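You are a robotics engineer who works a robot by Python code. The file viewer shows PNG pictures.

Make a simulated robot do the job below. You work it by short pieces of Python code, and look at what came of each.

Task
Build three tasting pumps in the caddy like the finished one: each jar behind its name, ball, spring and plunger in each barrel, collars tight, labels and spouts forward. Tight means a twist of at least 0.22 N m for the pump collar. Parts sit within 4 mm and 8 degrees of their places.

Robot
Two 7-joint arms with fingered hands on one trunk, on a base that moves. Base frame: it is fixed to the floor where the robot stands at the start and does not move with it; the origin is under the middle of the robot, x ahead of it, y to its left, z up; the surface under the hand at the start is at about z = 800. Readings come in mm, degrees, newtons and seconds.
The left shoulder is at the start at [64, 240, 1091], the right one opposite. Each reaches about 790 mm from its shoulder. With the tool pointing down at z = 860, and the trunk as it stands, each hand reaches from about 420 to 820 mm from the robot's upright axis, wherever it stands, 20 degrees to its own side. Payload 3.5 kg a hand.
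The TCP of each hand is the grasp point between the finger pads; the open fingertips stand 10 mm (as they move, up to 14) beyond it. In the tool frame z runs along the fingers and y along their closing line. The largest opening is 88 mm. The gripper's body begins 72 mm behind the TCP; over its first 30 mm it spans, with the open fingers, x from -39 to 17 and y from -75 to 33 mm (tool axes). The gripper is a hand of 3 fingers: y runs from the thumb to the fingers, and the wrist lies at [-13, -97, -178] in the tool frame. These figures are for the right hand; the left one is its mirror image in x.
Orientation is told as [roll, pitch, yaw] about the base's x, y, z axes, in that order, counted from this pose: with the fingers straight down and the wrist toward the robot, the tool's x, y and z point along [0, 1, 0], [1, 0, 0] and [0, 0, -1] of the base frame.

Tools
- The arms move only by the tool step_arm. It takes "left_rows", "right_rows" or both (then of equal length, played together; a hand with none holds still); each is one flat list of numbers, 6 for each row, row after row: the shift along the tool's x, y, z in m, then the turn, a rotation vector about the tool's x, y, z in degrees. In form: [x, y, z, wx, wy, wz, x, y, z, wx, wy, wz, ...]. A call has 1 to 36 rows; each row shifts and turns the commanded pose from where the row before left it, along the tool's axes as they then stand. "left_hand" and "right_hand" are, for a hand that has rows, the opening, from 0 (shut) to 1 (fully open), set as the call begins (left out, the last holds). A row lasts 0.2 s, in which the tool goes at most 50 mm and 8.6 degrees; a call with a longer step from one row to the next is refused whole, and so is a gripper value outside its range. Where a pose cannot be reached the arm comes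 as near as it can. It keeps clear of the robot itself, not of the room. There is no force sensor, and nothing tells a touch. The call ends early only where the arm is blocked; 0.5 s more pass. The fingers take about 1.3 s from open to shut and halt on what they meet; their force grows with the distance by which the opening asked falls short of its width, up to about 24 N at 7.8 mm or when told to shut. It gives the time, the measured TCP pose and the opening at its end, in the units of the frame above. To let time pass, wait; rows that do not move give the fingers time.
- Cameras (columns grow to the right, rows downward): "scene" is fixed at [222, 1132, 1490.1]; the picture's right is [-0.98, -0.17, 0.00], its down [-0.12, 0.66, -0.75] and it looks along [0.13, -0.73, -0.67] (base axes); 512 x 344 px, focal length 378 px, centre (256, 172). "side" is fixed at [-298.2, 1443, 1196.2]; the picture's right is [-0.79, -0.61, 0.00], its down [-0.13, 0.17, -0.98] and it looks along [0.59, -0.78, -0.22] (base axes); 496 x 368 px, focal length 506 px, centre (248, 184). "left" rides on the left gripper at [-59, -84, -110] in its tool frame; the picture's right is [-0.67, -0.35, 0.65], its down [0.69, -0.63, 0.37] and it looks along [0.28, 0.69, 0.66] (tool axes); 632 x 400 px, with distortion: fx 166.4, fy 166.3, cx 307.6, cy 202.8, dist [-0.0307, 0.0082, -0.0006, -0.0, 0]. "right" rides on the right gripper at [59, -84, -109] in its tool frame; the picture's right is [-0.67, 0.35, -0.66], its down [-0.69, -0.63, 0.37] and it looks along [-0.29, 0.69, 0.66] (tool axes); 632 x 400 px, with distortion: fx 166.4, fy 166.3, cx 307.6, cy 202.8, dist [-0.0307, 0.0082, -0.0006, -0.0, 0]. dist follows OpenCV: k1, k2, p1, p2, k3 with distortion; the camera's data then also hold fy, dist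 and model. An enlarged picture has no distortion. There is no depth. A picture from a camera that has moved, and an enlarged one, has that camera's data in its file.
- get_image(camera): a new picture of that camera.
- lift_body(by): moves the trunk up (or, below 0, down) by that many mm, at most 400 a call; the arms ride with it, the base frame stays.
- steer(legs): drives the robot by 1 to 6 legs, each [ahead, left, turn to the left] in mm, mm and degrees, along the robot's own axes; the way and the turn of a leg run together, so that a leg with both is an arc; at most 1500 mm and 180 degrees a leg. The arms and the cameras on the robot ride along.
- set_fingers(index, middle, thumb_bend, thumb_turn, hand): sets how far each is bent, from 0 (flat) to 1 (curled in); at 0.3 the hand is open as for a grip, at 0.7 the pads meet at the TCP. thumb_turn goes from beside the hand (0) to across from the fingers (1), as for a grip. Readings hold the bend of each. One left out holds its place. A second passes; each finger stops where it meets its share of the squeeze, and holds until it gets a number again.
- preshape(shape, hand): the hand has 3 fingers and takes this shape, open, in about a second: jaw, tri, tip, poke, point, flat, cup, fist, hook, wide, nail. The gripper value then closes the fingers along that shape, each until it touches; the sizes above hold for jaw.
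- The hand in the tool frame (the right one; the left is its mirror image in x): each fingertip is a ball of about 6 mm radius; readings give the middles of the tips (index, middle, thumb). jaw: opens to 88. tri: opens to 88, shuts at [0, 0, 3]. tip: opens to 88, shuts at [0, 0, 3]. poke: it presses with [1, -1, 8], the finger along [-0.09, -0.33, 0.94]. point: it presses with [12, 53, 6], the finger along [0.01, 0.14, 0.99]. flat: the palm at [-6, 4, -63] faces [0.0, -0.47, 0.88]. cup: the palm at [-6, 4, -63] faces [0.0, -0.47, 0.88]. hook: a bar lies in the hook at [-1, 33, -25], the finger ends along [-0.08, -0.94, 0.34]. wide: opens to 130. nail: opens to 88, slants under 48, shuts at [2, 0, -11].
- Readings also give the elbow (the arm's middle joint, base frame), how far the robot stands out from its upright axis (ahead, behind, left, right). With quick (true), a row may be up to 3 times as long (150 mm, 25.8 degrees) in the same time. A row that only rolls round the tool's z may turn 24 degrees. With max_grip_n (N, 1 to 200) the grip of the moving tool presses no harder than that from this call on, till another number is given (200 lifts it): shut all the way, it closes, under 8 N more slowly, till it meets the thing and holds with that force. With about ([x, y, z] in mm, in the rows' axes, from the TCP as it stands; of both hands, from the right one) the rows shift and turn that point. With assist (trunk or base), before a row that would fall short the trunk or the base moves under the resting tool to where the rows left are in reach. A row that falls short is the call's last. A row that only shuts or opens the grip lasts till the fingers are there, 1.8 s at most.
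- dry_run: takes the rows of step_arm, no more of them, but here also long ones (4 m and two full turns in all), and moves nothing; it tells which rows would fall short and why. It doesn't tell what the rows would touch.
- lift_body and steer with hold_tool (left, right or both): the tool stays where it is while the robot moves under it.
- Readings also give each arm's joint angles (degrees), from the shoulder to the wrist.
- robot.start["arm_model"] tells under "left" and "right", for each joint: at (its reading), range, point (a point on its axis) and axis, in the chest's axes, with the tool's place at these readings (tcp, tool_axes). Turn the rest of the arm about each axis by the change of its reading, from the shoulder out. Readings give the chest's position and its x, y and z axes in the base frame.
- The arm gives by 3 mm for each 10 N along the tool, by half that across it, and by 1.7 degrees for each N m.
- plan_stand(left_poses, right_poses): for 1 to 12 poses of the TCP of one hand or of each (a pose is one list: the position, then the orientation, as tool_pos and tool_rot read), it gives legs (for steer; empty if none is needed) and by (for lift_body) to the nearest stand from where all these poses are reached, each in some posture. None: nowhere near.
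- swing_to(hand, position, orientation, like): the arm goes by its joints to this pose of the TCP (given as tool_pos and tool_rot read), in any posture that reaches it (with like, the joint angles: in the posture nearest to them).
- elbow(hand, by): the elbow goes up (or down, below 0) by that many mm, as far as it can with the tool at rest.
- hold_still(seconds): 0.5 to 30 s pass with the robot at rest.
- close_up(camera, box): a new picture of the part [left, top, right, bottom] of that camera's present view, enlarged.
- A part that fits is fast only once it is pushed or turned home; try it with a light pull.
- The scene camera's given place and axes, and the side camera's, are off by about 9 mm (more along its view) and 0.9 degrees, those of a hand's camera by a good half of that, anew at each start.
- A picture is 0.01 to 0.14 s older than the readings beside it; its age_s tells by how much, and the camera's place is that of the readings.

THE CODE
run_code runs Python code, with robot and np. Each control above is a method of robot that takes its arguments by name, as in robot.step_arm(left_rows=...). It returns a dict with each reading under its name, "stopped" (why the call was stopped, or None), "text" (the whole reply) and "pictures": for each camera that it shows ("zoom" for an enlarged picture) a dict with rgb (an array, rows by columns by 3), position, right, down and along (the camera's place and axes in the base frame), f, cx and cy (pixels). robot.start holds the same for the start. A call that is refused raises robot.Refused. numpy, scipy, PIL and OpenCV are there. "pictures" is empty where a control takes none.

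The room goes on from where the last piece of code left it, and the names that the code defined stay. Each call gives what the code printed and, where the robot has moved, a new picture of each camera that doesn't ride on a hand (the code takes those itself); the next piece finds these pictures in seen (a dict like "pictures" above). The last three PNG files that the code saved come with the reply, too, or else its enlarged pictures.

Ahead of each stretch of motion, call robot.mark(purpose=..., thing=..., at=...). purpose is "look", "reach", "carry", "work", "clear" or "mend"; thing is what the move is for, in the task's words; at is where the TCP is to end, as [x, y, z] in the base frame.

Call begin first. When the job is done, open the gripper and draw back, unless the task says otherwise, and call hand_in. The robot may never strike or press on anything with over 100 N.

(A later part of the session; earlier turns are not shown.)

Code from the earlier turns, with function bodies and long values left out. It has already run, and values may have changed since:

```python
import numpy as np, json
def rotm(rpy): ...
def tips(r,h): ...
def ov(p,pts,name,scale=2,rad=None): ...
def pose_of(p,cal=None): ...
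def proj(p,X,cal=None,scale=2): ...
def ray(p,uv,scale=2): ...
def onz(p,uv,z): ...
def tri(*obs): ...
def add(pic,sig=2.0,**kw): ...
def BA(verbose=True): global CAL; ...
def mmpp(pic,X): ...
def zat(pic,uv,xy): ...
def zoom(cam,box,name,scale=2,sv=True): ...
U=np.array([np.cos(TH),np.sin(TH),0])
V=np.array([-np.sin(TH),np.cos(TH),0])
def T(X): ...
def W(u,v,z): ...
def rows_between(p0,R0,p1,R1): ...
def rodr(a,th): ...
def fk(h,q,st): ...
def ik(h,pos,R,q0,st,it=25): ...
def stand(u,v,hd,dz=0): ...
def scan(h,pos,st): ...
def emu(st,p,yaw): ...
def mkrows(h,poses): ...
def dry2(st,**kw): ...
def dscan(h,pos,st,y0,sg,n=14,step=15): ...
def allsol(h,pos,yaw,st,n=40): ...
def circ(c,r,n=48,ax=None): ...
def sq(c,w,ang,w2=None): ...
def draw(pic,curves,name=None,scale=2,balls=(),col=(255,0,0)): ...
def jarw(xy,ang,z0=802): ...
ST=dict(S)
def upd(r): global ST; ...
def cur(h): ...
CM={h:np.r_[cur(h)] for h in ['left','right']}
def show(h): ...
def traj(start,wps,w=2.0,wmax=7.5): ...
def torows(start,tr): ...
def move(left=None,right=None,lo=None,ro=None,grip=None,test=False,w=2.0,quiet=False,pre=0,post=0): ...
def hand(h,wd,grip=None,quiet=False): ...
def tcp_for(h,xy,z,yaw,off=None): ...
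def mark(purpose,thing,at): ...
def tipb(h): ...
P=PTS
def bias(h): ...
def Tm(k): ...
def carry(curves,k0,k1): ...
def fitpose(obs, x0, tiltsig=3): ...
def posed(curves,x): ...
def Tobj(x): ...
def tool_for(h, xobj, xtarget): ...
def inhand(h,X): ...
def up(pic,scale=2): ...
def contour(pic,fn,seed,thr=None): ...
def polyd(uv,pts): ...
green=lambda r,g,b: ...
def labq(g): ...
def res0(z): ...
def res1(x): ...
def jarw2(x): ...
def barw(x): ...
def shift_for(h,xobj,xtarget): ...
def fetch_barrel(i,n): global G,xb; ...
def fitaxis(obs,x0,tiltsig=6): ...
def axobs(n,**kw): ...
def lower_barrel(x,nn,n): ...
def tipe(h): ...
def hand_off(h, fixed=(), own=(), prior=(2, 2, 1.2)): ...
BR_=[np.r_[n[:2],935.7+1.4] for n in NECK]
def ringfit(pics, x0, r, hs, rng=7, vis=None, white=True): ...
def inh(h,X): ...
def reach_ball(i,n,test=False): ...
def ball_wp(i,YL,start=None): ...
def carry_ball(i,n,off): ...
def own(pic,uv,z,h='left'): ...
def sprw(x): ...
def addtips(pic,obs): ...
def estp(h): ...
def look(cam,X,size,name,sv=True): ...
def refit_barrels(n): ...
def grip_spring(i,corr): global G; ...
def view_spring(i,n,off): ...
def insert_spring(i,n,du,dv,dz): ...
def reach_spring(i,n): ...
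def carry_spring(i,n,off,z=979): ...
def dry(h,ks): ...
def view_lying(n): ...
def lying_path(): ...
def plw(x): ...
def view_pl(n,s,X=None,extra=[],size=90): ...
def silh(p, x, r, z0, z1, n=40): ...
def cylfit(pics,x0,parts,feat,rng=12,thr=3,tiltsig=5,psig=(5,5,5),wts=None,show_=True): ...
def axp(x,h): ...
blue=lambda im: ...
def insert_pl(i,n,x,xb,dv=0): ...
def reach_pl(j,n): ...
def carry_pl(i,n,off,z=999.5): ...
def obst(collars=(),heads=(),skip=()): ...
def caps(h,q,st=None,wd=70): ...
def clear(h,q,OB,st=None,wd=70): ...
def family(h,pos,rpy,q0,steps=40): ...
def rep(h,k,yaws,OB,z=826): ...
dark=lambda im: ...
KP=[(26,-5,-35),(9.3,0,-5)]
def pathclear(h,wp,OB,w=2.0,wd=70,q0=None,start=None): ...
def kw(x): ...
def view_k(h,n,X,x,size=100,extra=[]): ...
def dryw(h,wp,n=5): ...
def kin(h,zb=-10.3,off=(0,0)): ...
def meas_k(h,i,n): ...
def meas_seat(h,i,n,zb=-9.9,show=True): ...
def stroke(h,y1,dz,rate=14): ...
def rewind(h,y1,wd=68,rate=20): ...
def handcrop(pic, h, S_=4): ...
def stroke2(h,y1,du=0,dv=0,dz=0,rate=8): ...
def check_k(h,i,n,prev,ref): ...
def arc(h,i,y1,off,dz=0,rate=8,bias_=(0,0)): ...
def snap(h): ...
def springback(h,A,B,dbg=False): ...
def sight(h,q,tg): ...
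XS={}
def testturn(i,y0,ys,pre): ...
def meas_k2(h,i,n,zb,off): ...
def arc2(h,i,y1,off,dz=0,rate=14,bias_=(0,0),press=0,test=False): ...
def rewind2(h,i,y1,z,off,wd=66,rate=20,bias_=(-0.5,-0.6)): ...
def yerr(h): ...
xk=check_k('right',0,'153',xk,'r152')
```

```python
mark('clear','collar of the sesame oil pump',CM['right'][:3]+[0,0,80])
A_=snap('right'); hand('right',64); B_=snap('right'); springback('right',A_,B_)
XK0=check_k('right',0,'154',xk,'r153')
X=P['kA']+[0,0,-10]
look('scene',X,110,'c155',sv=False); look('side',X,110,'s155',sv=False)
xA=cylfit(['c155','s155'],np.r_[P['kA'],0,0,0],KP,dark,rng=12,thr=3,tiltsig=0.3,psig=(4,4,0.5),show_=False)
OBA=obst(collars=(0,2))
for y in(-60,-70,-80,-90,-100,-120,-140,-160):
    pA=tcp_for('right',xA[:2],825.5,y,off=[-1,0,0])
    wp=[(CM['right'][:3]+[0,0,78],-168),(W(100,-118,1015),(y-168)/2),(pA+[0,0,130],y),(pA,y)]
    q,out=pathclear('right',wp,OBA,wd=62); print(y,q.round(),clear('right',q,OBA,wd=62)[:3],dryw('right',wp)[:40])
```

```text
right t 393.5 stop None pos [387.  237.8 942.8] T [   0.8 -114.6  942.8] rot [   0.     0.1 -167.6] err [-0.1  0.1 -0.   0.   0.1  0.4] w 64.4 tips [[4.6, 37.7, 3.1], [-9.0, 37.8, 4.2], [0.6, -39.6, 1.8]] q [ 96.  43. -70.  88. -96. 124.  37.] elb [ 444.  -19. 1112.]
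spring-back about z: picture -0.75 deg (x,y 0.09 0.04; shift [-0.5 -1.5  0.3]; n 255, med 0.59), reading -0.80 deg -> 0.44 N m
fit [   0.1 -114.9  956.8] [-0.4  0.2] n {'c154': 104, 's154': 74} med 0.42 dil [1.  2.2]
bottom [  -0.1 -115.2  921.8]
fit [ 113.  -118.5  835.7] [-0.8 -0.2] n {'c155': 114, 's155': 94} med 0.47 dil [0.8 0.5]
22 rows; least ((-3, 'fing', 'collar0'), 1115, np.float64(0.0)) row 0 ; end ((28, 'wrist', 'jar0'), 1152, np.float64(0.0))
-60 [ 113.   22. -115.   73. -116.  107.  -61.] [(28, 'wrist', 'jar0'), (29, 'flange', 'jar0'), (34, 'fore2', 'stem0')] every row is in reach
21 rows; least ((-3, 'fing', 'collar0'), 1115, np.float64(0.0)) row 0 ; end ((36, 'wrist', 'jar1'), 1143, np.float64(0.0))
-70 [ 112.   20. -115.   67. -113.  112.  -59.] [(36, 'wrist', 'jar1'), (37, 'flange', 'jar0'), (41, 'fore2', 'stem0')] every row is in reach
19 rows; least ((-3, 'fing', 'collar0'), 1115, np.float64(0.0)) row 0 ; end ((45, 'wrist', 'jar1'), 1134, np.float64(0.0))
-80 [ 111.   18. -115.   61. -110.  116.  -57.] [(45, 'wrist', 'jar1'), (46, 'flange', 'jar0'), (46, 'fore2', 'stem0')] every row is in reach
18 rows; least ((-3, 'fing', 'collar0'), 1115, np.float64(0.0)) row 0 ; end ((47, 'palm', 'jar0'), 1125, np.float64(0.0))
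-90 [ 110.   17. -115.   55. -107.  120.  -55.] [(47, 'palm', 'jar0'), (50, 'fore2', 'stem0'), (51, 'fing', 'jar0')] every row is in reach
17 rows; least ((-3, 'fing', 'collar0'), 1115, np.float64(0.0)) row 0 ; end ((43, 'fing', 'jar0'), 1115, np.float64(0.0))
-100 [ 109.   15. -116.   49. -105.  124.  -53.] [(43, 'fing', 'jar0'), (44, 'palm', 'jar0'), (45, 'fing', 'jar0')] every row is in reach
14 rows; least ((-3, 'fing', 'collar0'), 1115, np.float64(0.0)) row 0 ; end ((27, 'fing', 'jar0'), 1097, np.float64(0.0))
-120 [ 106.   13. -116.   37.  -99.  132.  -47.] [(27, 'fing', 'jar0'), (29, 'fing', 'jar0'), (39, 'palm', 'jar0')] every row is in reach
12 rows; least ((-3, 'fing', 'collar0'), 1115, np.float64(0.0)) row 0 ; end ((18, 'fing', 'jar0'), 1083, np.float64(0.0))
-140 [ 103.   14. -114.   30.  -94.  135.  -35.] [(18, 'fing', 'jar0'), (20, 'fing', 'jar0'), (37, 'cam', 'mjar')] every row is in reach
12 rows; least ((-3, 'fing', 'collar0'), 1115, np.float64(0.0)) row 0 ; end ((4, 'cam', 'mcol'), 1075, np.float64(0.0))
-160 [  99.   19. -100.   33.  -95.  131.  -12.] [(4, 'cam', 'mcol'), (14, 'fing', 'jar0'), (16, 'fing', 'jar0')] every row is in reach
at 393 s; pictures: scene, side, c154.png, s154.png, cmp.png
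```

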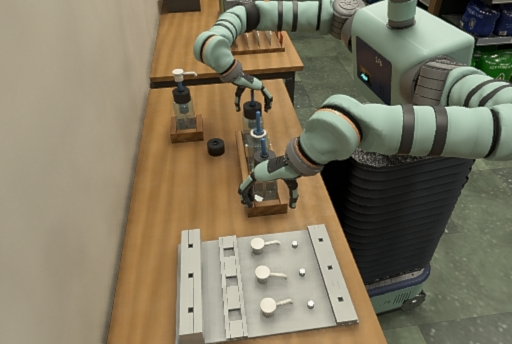

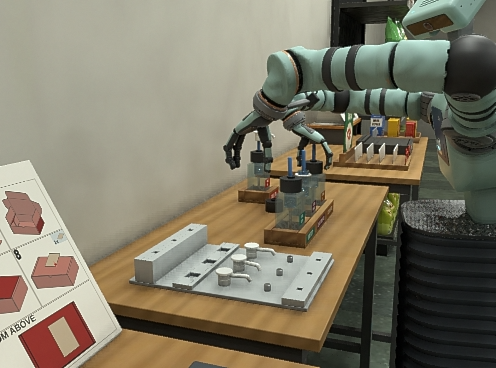

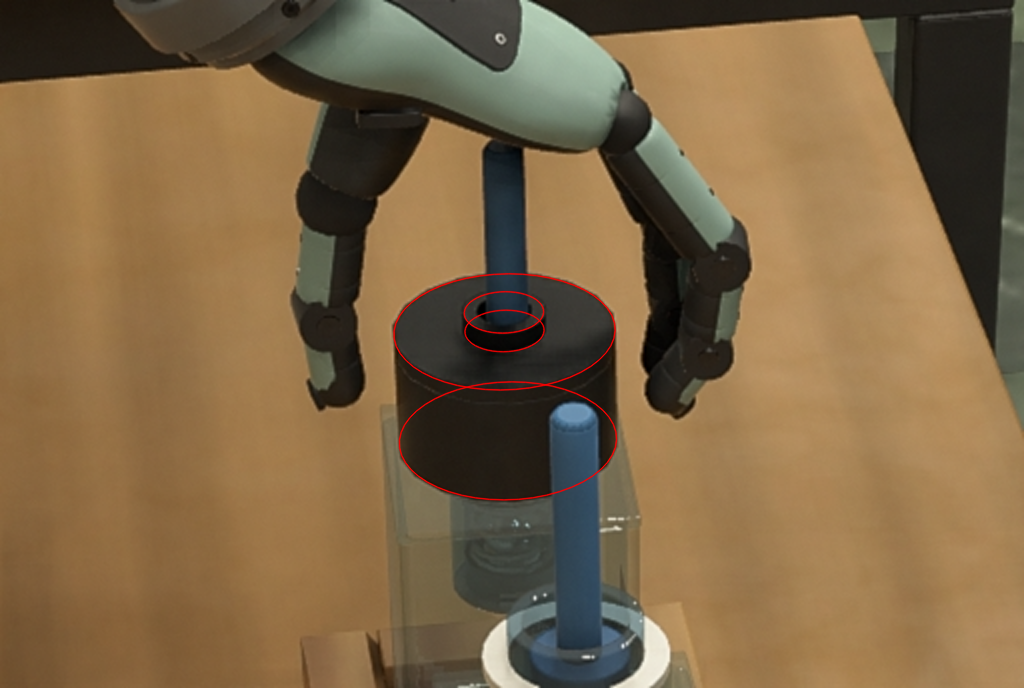

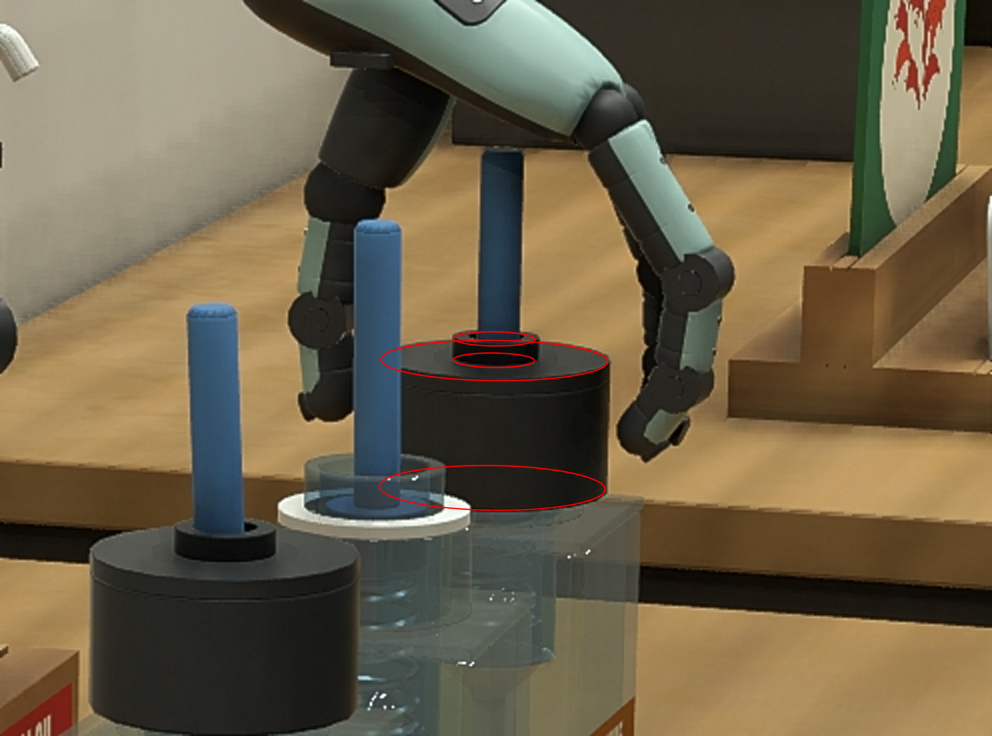

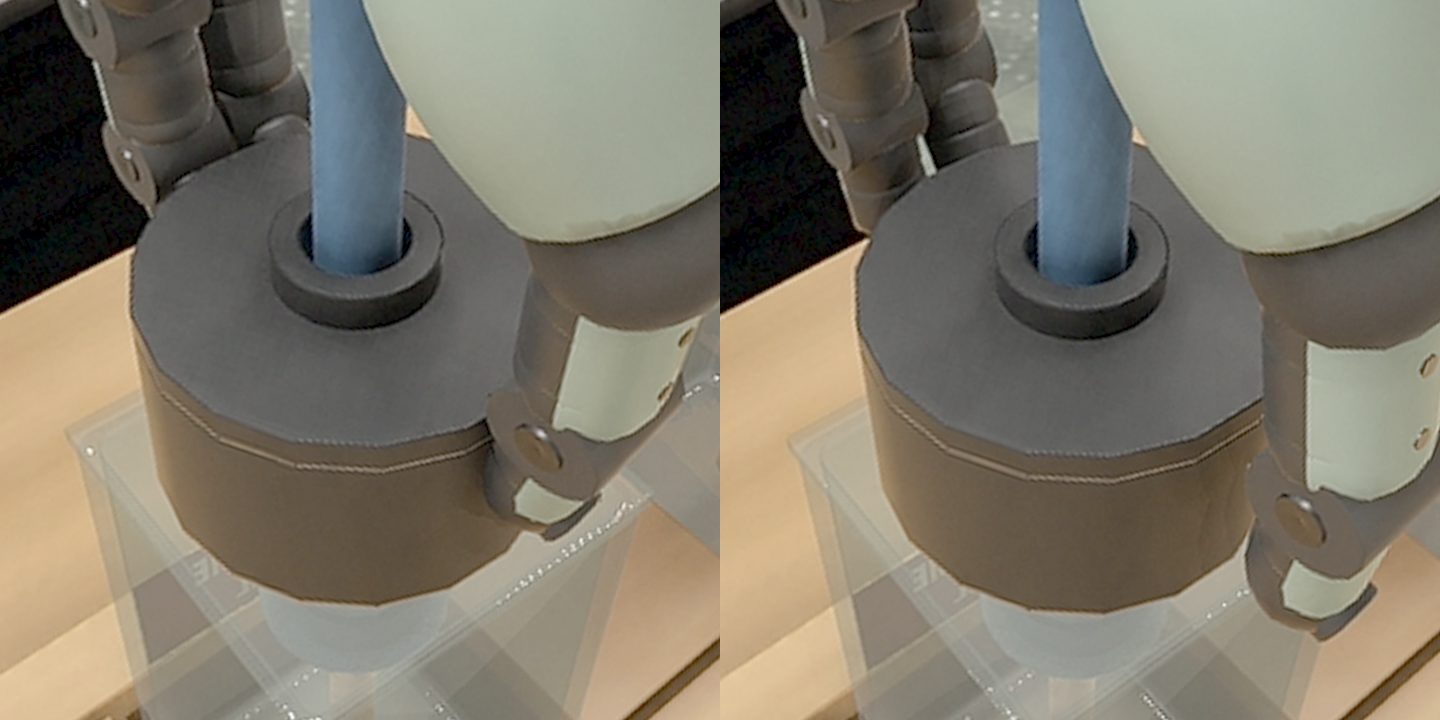

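```python
y=-90
pA=tcp_for('right',xA[:2],825.5,y,off=[-0.3,0,0])-np.array([-0.9,-0.3,0])
mark('reach','pump collar',pA)
wp=[(CM['right'][:3]+[0,0,84],-166,28),(W(90,-116,1022),-125,30),(pA+[0,0,140],y-3,30),(pA+[0,0,50],y,28)]
q,out=pathclear('right',wp,OBA,wd=62); print([o[0][0] for o in out])
move(right=wp,ro=62)
X=xA[:3]+[0,0,-10]
look('scene',X,130,'c156',sv=False); look('side',X,200,'s156',sv=False); look('right',X,130,'r156',sv=False)
x0=xA.copy(); x0[2]=836.1; x0[3:5]=0
x2=cylfit(['r156'],x0,KP,dark,rng=12,thr=3,tiltsig=0.1,psig=(4,4,0.05),show_=False); print(inh('right',x2[:3]),inh('right',xA[:3]))
for c_ in 'csr': draw(c_+'156',kw(x2),balls=tipe('right'))
print(clear('right',np.array(ST['right_joint angles']),OBA,wd=62)[:3])
```

```text
18 rows; least ((-3, 'fing', 'collar0'), 1114, np.float64(0.0)) row 0 ; end ((52, 'fing', 'jar0'), 1161, np.float64(0.0))
[-3, 7, 17, 20, 17, 11, 15, 26, 41, 52, 58, 59, 63, 60, 55, 52, 51, 52]
right t 397.4 stop None pos [496.7 266.9 875.7] T [ 114.3 -118.5  875.7] rot [ -0.2   0.2 -89.7] err [-0.   0.   0.2 -0.2  0.2  0.3] w 61.8 tips [[5.2, 37.4, 2.7], [-9.0, 37.4, 3.6], [0.0, -37.6, 1.6]] q [ 114.   22. -111.   60. -112.  128.  -58.] elb [ 395.  108. 1158.]
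fit [ 113.8 -119.   836.1] [ 0. -0.] n {'r156': 85} med 0.11 dil [2.3]
[-0.06844612  0.11248538 39.2393192 ] [-0.98873856 -0.18101137 39.67740662]
[(50, 'fing', 'jar0'), (51, 'palm', 'jar0'), (52, 'fing', 'jar0')]
at 397 s; pictures: scene, side, c156.png, s156.png, r156.png
```

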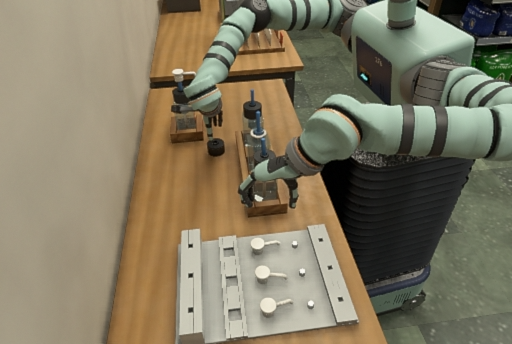

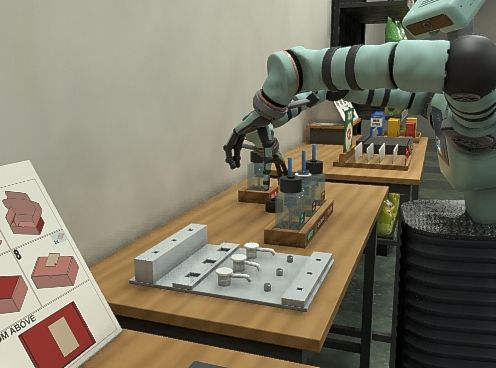

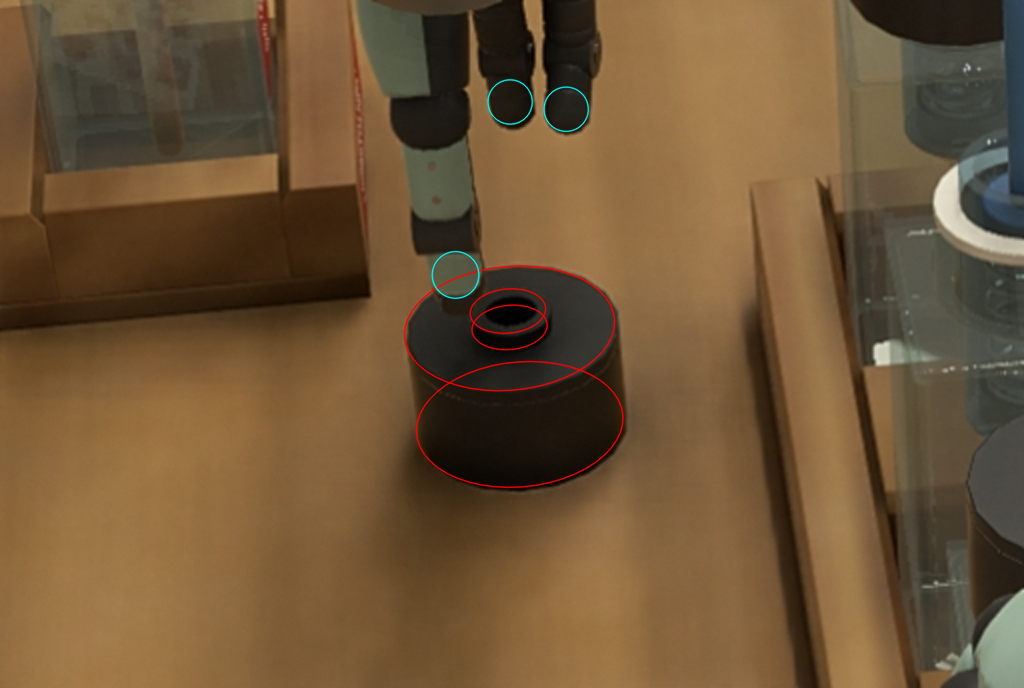

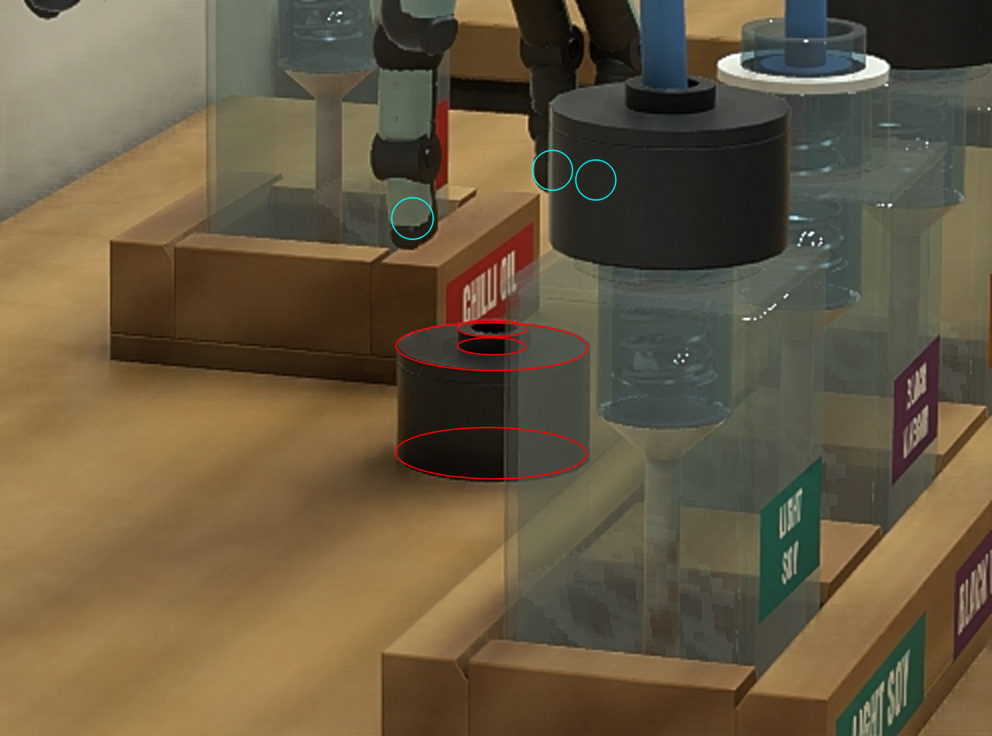

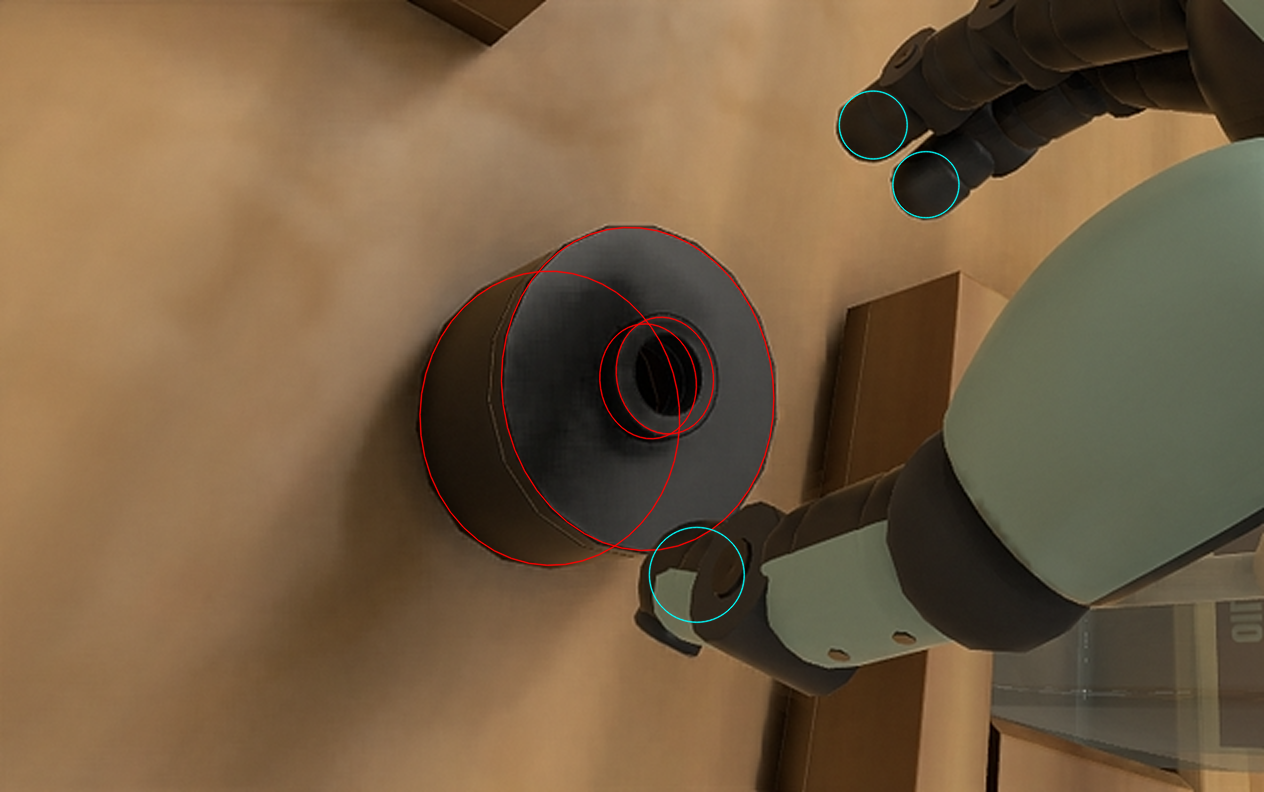

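```python
p=CM['right'][:3]+rotm([0,0,y])@[0.5,0,0]; p[2]=825
move(right=[(p+[0,0,20],y,25),(p,y,14)])
hand('right',43.5,grip=14)
look('right',X,130,'r157',sv=False); x2=cylfit(['r157'],x2,KP,dark,rng=12,thr=3,tiltsig=0.1,psig=(4,4,0.05),show_=False); print(inh('right',x2[:3]))
draw('r157',kw(x2),balls=tipe('right'))
OB1=obst(collars=(0,2),skip=(1,))
pre=[(p+[0,0,150],-90),(W(85,-70,1050),-40)]
for y0 in(60,80,100,120,140):
    print(y0,testturn(1,y0,[],pre)[0])
ys=list(range(60,-361,-30))
t,wp=testturn(1,80,ys,pre); print(t)
q=np.array(ST['right_joint angles'],float)
for k in traj(CM['right'],[(w[0],w[1],40,20) for w in wp],1.0):
    q,e,pts=ik('right',k[:3],rotm(k[3:]),q,ST,30); print(T(k[:3]).round(),round(k[5]),q.round(),round(e,2),int(pts[3][2]),[c for c in clear('right',q,OB1,wd=52) if c[2]!='jar1'][:2])
```

```text
right t 398.9 stop None pos [496.7 268.8 825.2] T [ 114.8 -116.7  825.2] rot [ -0.2   0.2 -89.9] err [-0.5  1.9  0.2 -0.2  0.2  0.1] w 61.8 tips [[5.2, 37.4, 2.7], [-9.0, 37.4, 3.6], [0.0, -37.6, 1.6]] q [ 108.   18. -110.   57. -113.  123.  -55.] elb [ 392.  111. 1123.]
right t 400.2 stop None pos [496.6 268.8 825. ] T [ 114.7 -116.7  825. ] rot [ -0.2   0.2 -89.9] err [-0.6  1.9  0.  -0.2  0.2  0.1] w 44.1 tips [[4.3, 28.6, 2.9], [-9.1, 29.1, 3.0], [-1.0, -27.8, 2.3]] q [ 108.   18. -110.   57. -113.  123.  -55.] elb [ 392.  111. 1123.]
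fit [ 114.2 -119.2  836.1] [-0. -0.] n {'r157': 66} med 0.15 dil [2.1]
[ -0.01936822   1.41394582 -11.50220753]
60 every row is in reach
80 every row is in reach
100 right hand would fall short: row 3, 4 (row 3: joint 7 at its end (1 is at the shoulder); short by 11.0 mm and 13.0 degrees; another posture of the arm reaches the last po
120 right hand would fall short: row 3, 4 (row 3: joint 7 at its end (1 is at the shoulder); short by 26.0 mm and 35.0 degrees; another posture of the arm reaches the last po
140 right hand would fall short: row 3, 4 (row 3: joint 7 at its end (1 is at the shoulder); short by 35.0 mm and 56.0 degrees; another posture of the arm reaches the last po
right hand would fall short: row 17, 18, 19 (row 17: joint 5, 7 at its end (1 is at the shoulder); short by 2.0 mm and 17.0 degrees; another posture of the arm reaches th
[ 115. -119.  845.] -90 [ 110.   19. -111.   56. -113.  125.  -57.] 0.0 1132 [(47, 'palm', 'jar0'), (52, 'fing', 'jar0')]
[ 115. -119.  884.] -90 [ 115.   21. -112.   59. -112.  129.  -60.] 0.0 1160 [(52, 'fing', 'jar0'), (54, 'fing', 'jar0')]
[ 115. -119.  924.] -90 [ 120.   22. -113.   60. -111.  132.  -64.] 0.0 1187 [(57, 'fing', 'jar0'), (60, 'fing', 'jar0')]
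[ 114. -118.  963.] -89 [ 125.   23. -115.   59. -110.  136.  -69.] 0.0 1213 [(59, 'fing', 'mspout'), (61, 'fing', 'mspout')]
[ 106. -105.  996.] -76 [ 131.   24. -114.   66. -110.  133.  -76.] 0.0 1243 [(67, 'fing', 'mspout'), (69, 'fing', 'mspout')]
[  95.  -86. 1026.] -56 [ 136.   27. -111.   75. -113.  126.  -83.] 0.0 1273 [(87, 'fing', 'stem0'), (92, 'thumb', 'stem0')]
[  82.  -68. 1048.] -36 [ 139.   30. -107.   84. -115.  118.  -90.] 0.0 1293 [(93, 'thumb', 'stem0'), (95, 'fing', 'stem0')]
[  68.  -56. 1049.] -17 [ 139.   35. -103.   94. -118.  108.  -94.] 0.0 1299 [(85, 'thumb', 'stem0'), (96, 'fing', 'stem0')]
[  54.  -44. 1048.] 3 [ 138.   40.  -99.  103. -120.   98. -101.] 0.0 1299 [(80, 'thumb', 'stem0'), (97, 'fing', 'stem0')]
[  40.  -33. 1047.] 23 [ 135.   44.  -96.  109. -121.   87. -110.] 0.0 1291 [(77, 'thumb', 'stem0'), (102, 'fing', 'stem0')]
[  26.  -21. 1046.] 43 [ 132.   48.  -92.  112. -118.   76. -122.] 0.0 1278 [(77, 'thumb', 'stem0'), (110, 'fing', 'stem0')]
[  12.   -9. 1046.] 63 [ 127.   50.  -88.  113. -112.   66. -139.] 0.0 1262 [(79, 'thumb', 'stem0'), (99, 'fing', 'stem2')]
[   0.    0. 1037.] 78 [ 124.   51.  -86.  112. -103.   59. -156.] 0.0 1247 [(78, 'fing', 'stem2'), (79, 'thumb', 'stem0')]
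[  -1.    1. 1000.] 80 [ 121.   49.  -89.  113. -108.   54. -153.] 0.0 1232 [(60, 'fing', 'stem2'), (62, 'fing', 'stem2')]
[ -1.   1. 962.] 79 [ 118.   48.  -92.  115. -115.   51. -146.] 0.0 1217 [(45, 'fing', 'collar2'), (64, 'wrist', 'stem0')]
[ -1.   1. 946.] 66 [ 119.   45.  -95.  117. -128.   59. -125.] 0.0 1218 [(58, 'wrist', 'stem0'), (59, 'flange', 'stem0')]
[ -1.   1. 945.] 46 [ 123.   39.  -96.  117. -135.   74. -107.] 0.0 1229 [(71, 'flange', 'stem0'), (72, 'wrist', 'stem0')]
[ -1.   1. 945.] 26 [ 126.   33.  -97.  114. -135.   87.  -94.] 0.0 1240 [(86, 'flange', 'stem0'), (89, 'wrist', 'stem0')]
[ -1.   1. 945.] 6 [ 128.   27.  -98.  108. -131.   99.  -84.] 0.0 1243 [(78, 'cam', 'stem2'), (84, 'brk', 'stem2')]
[ -1.   1. 945.] -14 [ 129.   21.  -98.   99. -126.  110.  -77.] 0.0 1239 [(52, 'cam', 'stem2'), (59, 'brk', 'stem2')]
[ -1.   1. 945.] -33 [ 129.   16.  -99.   89. -121.  119.  -71.] 0.0 1231 [(37, 'cam', 'stem2'), (44, 'brk', 'stem2')]
[ -1.   1. 945.] -53 [ 128.   13. -100.   79. -117.  128.  -65.] 0.0 1219 [(34, 'fing', 'collar0'), (42, 'cam', 'stem2')]
[ -1.   1. 945.] -73 [ 127.   10. -102.   69. -112.  136.  -58.] 0.0 1206 [(30, 'fing', 'collar0'), (47, 'wrist', 'stem2')]
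[ -1.   1. 945.] -93 [ 125.    9. -102.   61. -107.  141.  -49.] 0.0 1192 [(37, 'fing', 'collar0'), (46, 'wrist', 'stem2')]
[ -1.   1. 945.] -113 [ 121.    9. -100.   55. -102.  143.  -34.] 0.0 1178 [(54, 'wrist', 'stem2'), (55, 'flange', 'stem2')]
[ -1.   1. 945.] -132 [116.  13. -93.  55. -98. 140. -13.] 0.0 1161 [(67, 'flange', 'stem2'), (68, 'wrist', 'stem2')]
[ -1.   1. 945.] -152 [110.  18. -83.  59. -94. 131.  14.] 0.0 1140 [(82, 'flange', 'stem2'), (85, 'wrist', 'stem2')]
[ -1.   1. 945.] -172 [103.  23. -73.  66. -92. 119.  43.] 0.0 1116 [(81, 'cam', 'stem0'), (87, 'brk', 'stem0')]
[ -1.   1. 945.] -192 [ 96.  28. -65.  76. -92. 106.  70.] 0.0 1092 [(54, 'cam', 'stem0'), (61, 'brk', 'stem0')]
[ -1.   1. 945.] -212 [ 91.  33. -59.  86. -96.  94.  97.] 0.0 1073 [(38, 'cam', 'stem0'), (44, 'brk', 'stem0')]
[ -1.   1. 945.] -231 [  87.   36.  -56.   96. -104.   84.  125.] 0.0 1060 [(33, 'fing', 'collar2'), (41, 'cam', 'stem0')]
[ -1.   1. 945.] -251 [  85.   39.  -55.  105. -116.   80.  153.] 0.0 1055 [(28, 'fing', 'collar2'), (49, 'wrist', 'stem0')]
[ -1.   1. 945.] -271 [  76.   32.  -45.  112. -144.   96.  170.] 0.0 1007 [(33, 'fing', 'collar2'), (47, 'wrist', 'stem0')]
[ -1.   1. 945.] -291 [  72.   25.  -41.  116. -162.  116.  170.] 0.25 973 [(51, 'fore2', 'stem0'), (55, 'wrist', 'stem0')]
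[ -1.   1. 945.] -311 [  74.   25.  -44.  119. -162.  126.  170.] 0.68 983 [(59, 'fore2', 'stem0'), (68, 'flange', 'stem0')]
[ -1.   1. 945.] -330 [  78.   26.  -46.  120. -162.  137.  170.] 1.05 1004 [(64, 'thumb', 'jar0'), (68, 'fore2', 'stem0')]
[ -1.   1. 945.] -350 [  84.   26.  -49.  118. -162.  151.  170.] 1.35 1034 [(78, 'fore2', 'stem0'), (83, 'thumb', 'collar0')]
[ -1.   1. 945.] -360 [  88.   26.  -50.  115. -162.  158.  170.] 1.47 1051 [(85, 'fore2', 'stem0'), (90, 'fore1', 'stem0')]
at 400 s; pictures: scene, side, r157.png
```

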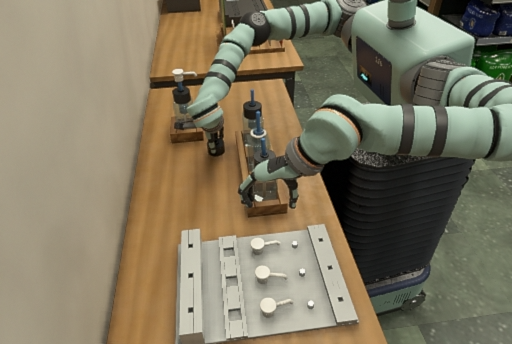

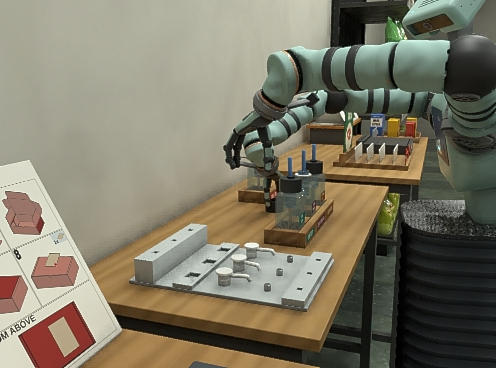

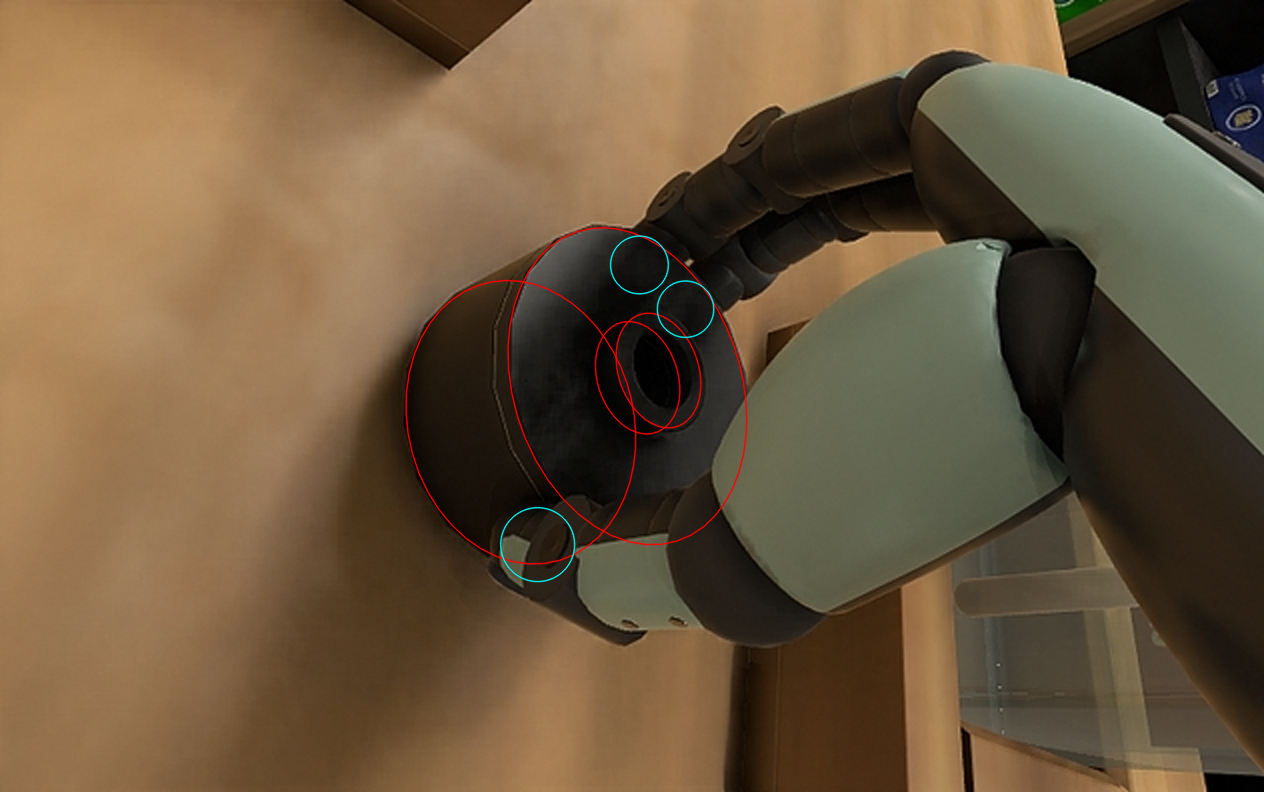

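```python
p=CM['right'][:3].copy(); y0=76
pt=tcp_for('right',XS[1][:2],1030.5,y0,off=[-0.3,0.7,0])-np.array([-0.9,-0.3,0])
mark('carry','pump collar onto the black vinegar jar',pt-[0,0,82])
wp=[(p+[0,0,18],-90,10),(p+[0,0,120],-88,32),(W(100,-90,1030),-55,32,8),(W(60,-50,1060),-5,30,8),(pt+[0,0,26],y0-6,30,8),(pt,y0,12)]
q,out=pathclear('right',wp,OB1,wd=52); print([o[0][0] for o in out])
move(right=wp)
X=np.r_[BR_[1][:2],1010]
look('scene',X,120,'c158',sv=False); look('side',X,120,'s158',sv=False); look('right',X+[0,0,10],130,'r158',sv=False)
xk=cylfit(['c158','s158','r158'],kin('right',-11.2,(-0.3,0.7)),KP[:1],dark,rng=10,thr=5,tiltsig=3,psig=(3,3,3),show_=False)
for c_ in 'csr': draw(c_+'158',kw(xk)+posed([circ([0,0,-0.5],4.7),circ([0,0,-50],4.7)],XS[1]),balls=tipe('right'))
print('hole',T(axp(xk,-8)),'bottom',T(axp(xk,-35)),'stem top',T(XS[1][:3]),'in hand',inh('right',xk[:3]).round(1))
```

```text
29 rows; least ((47, 'palm', 'jar0'), 1119, np.float64(0.0)) row 0 ; end ((76, 'fing', 'stem2'), 1246, np.float64(0.0))
[47, 48, 48, 53, 56, 62, 60, 64, 73, 86, 91, 88, 86, 85, 86, 87, 87, 86, 85, 85, 86, 86, 87, 89, 91, 89, 82, 77, 76]
right t 406.5 stop None pos [ 350.7  348.5 1029.6] T [  -1.8    1.9 1029.6] rot [ 0.  -0.1 76.4] err [-1.6  0.5 -0.9  0.  -0.1  0.4] w 44.4 tips [[4.8, 29.1, 4.8], [-9.1, 28.6, 4.1], [-0.1, -27.8, 3.1]] q [ 123.   51.  -85.  114. -107.   60. -151.] elb [ 411.  -27. 1244.]
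fit [  -3.2    2.3 1040.4] [-0.2 -0.1] n {'c158': 73, 's158': 55, 'r158': 21} med 0.37 dil [ 0.8 -0.3 -0.5]
hole [  -3.2    2.3 1032.4] bottom [  -3.2    2.2 1005.4] stem top [  -0.8    1.4 1000. ] in hand [  1.8   0.8 -11. ]
at 406 s; pictures: scene, side, c158.png, s158.png, r158.png
```

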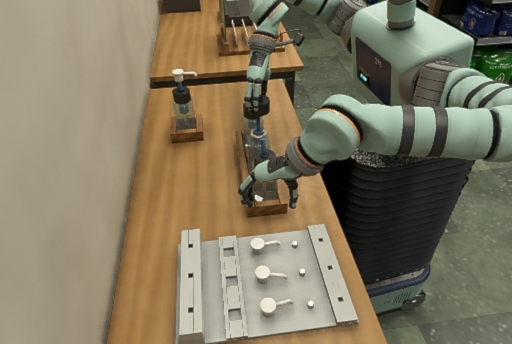

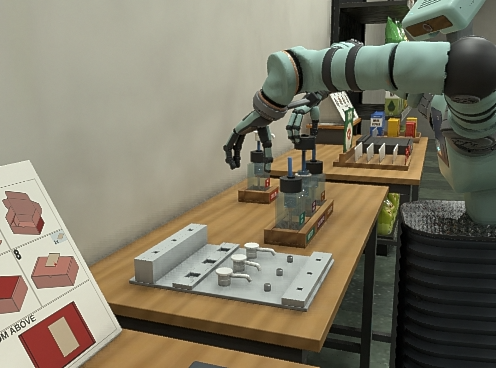

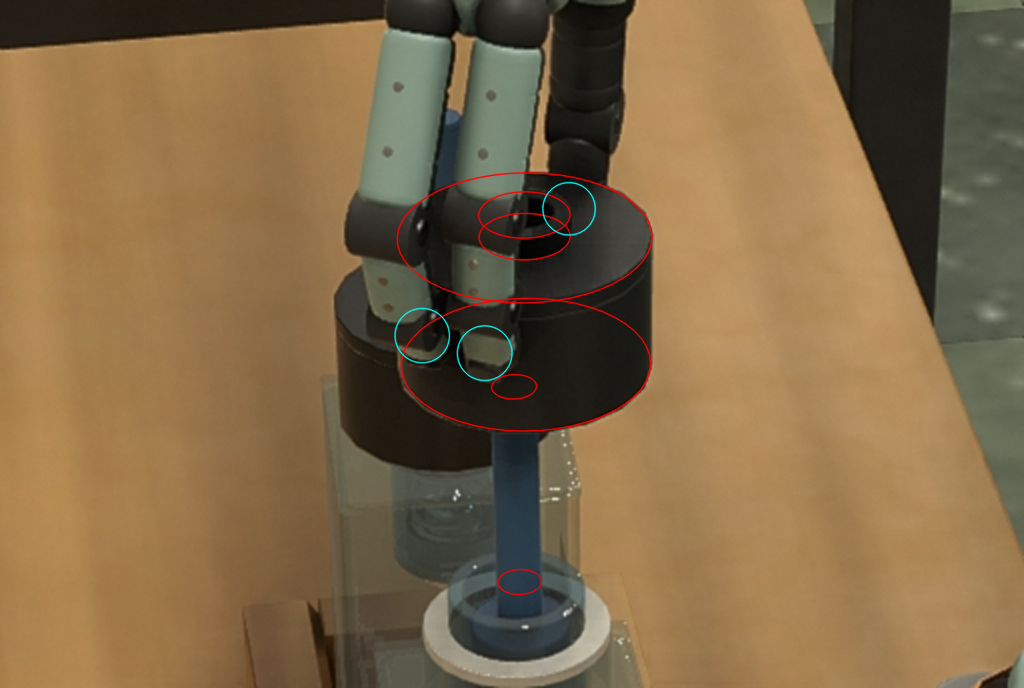

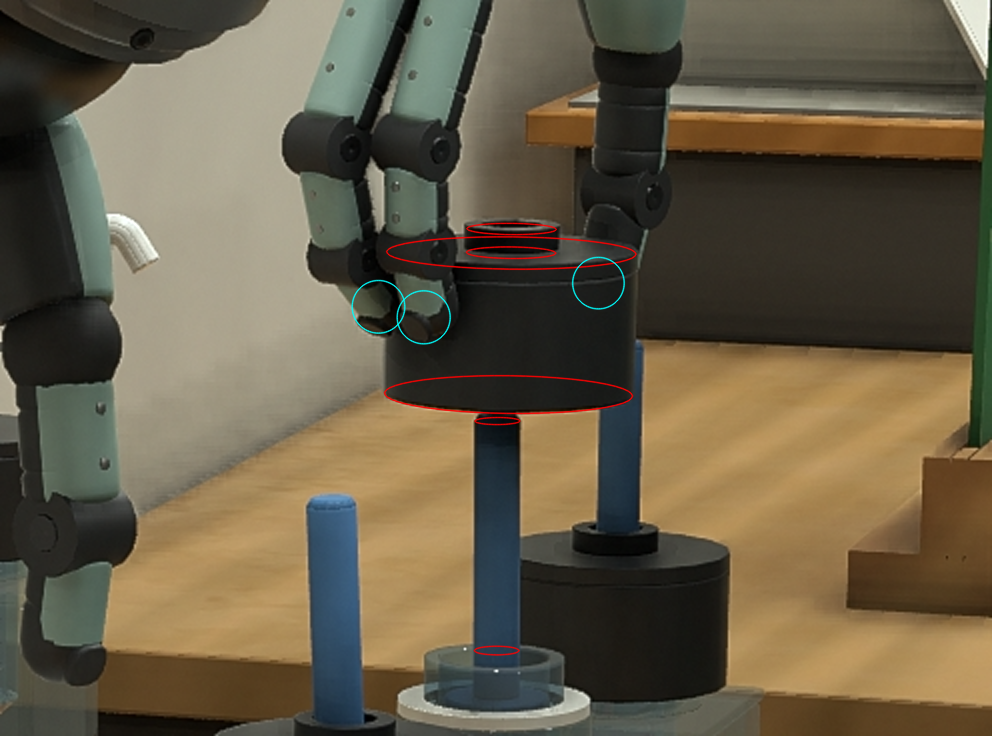

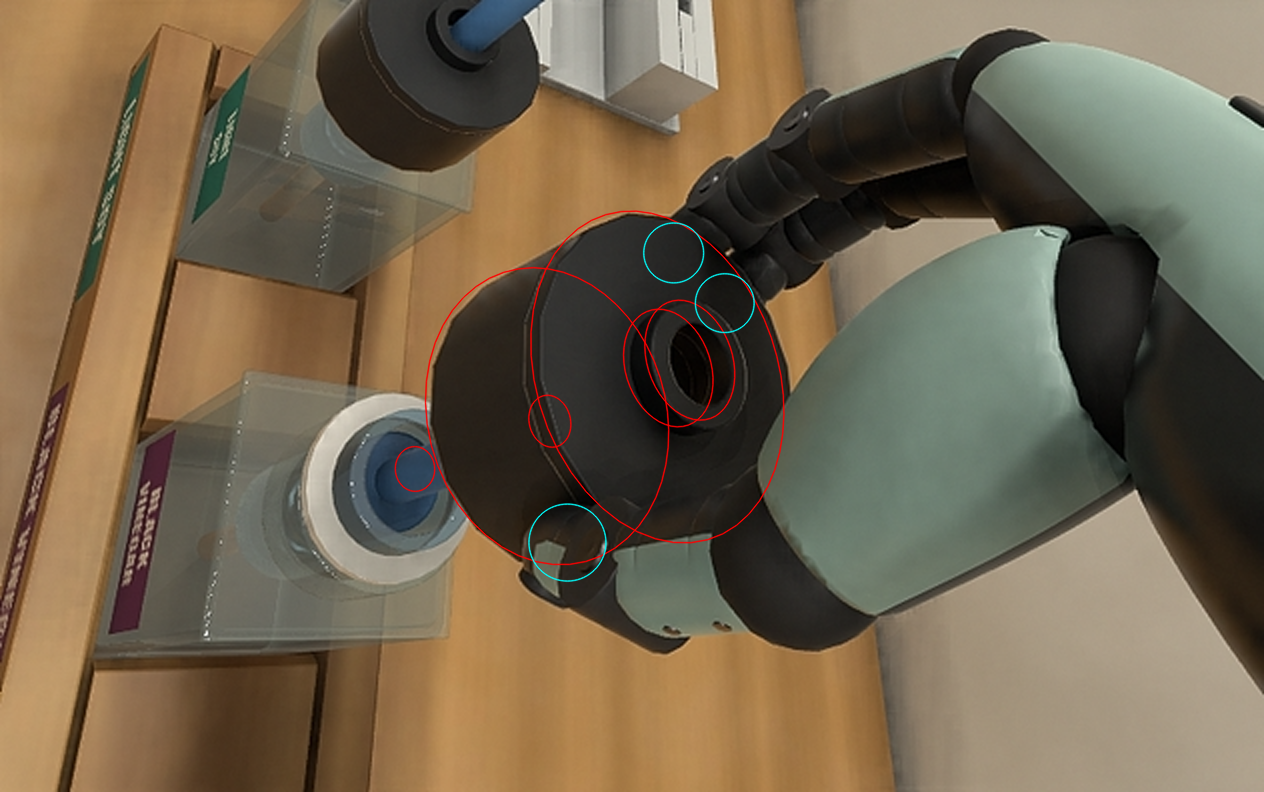

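```python
p=CM['right'][:3]+2.2*U-1.0*V
move(right=[(p-[0,0,8],y0,6),(p-[0,0,45],y0,9)])
xk=meas_k2('right',1,'159',-11,(1,0.7))
```

```text
right t 408.4 stop None pos [353.1 347.2 985.6] T [  0.1  -0.  985.6] rot [ 0.  -0.1 76.4] err [-1.6 -0.5  0.1  0.  -0.1  0.4] w 44.8 tips [[4.8, 28.6, 3.2], [-9.1, 28.6, 4.1], [-0.5, -28.6, 1.1]] q [ 119.   49.  -88.  116. -114.   57. -146.] elb [ 417.  -27. 1221.]
fit [  0.5   0.9 996.1] [-0.8  0.7] n {'c159': 61, 's159': 73, 'r159': 45} med 0.34 dil [ 0.9 -0.2 -1.7]
bottom [ -0.1   0.6 961.1] barrel [ -0.8   1.2 938.2] in hand [  1.    1.2 -10.7]
at 408 s; pictures: scene, side, c159.png, s159.png, r159.png
```

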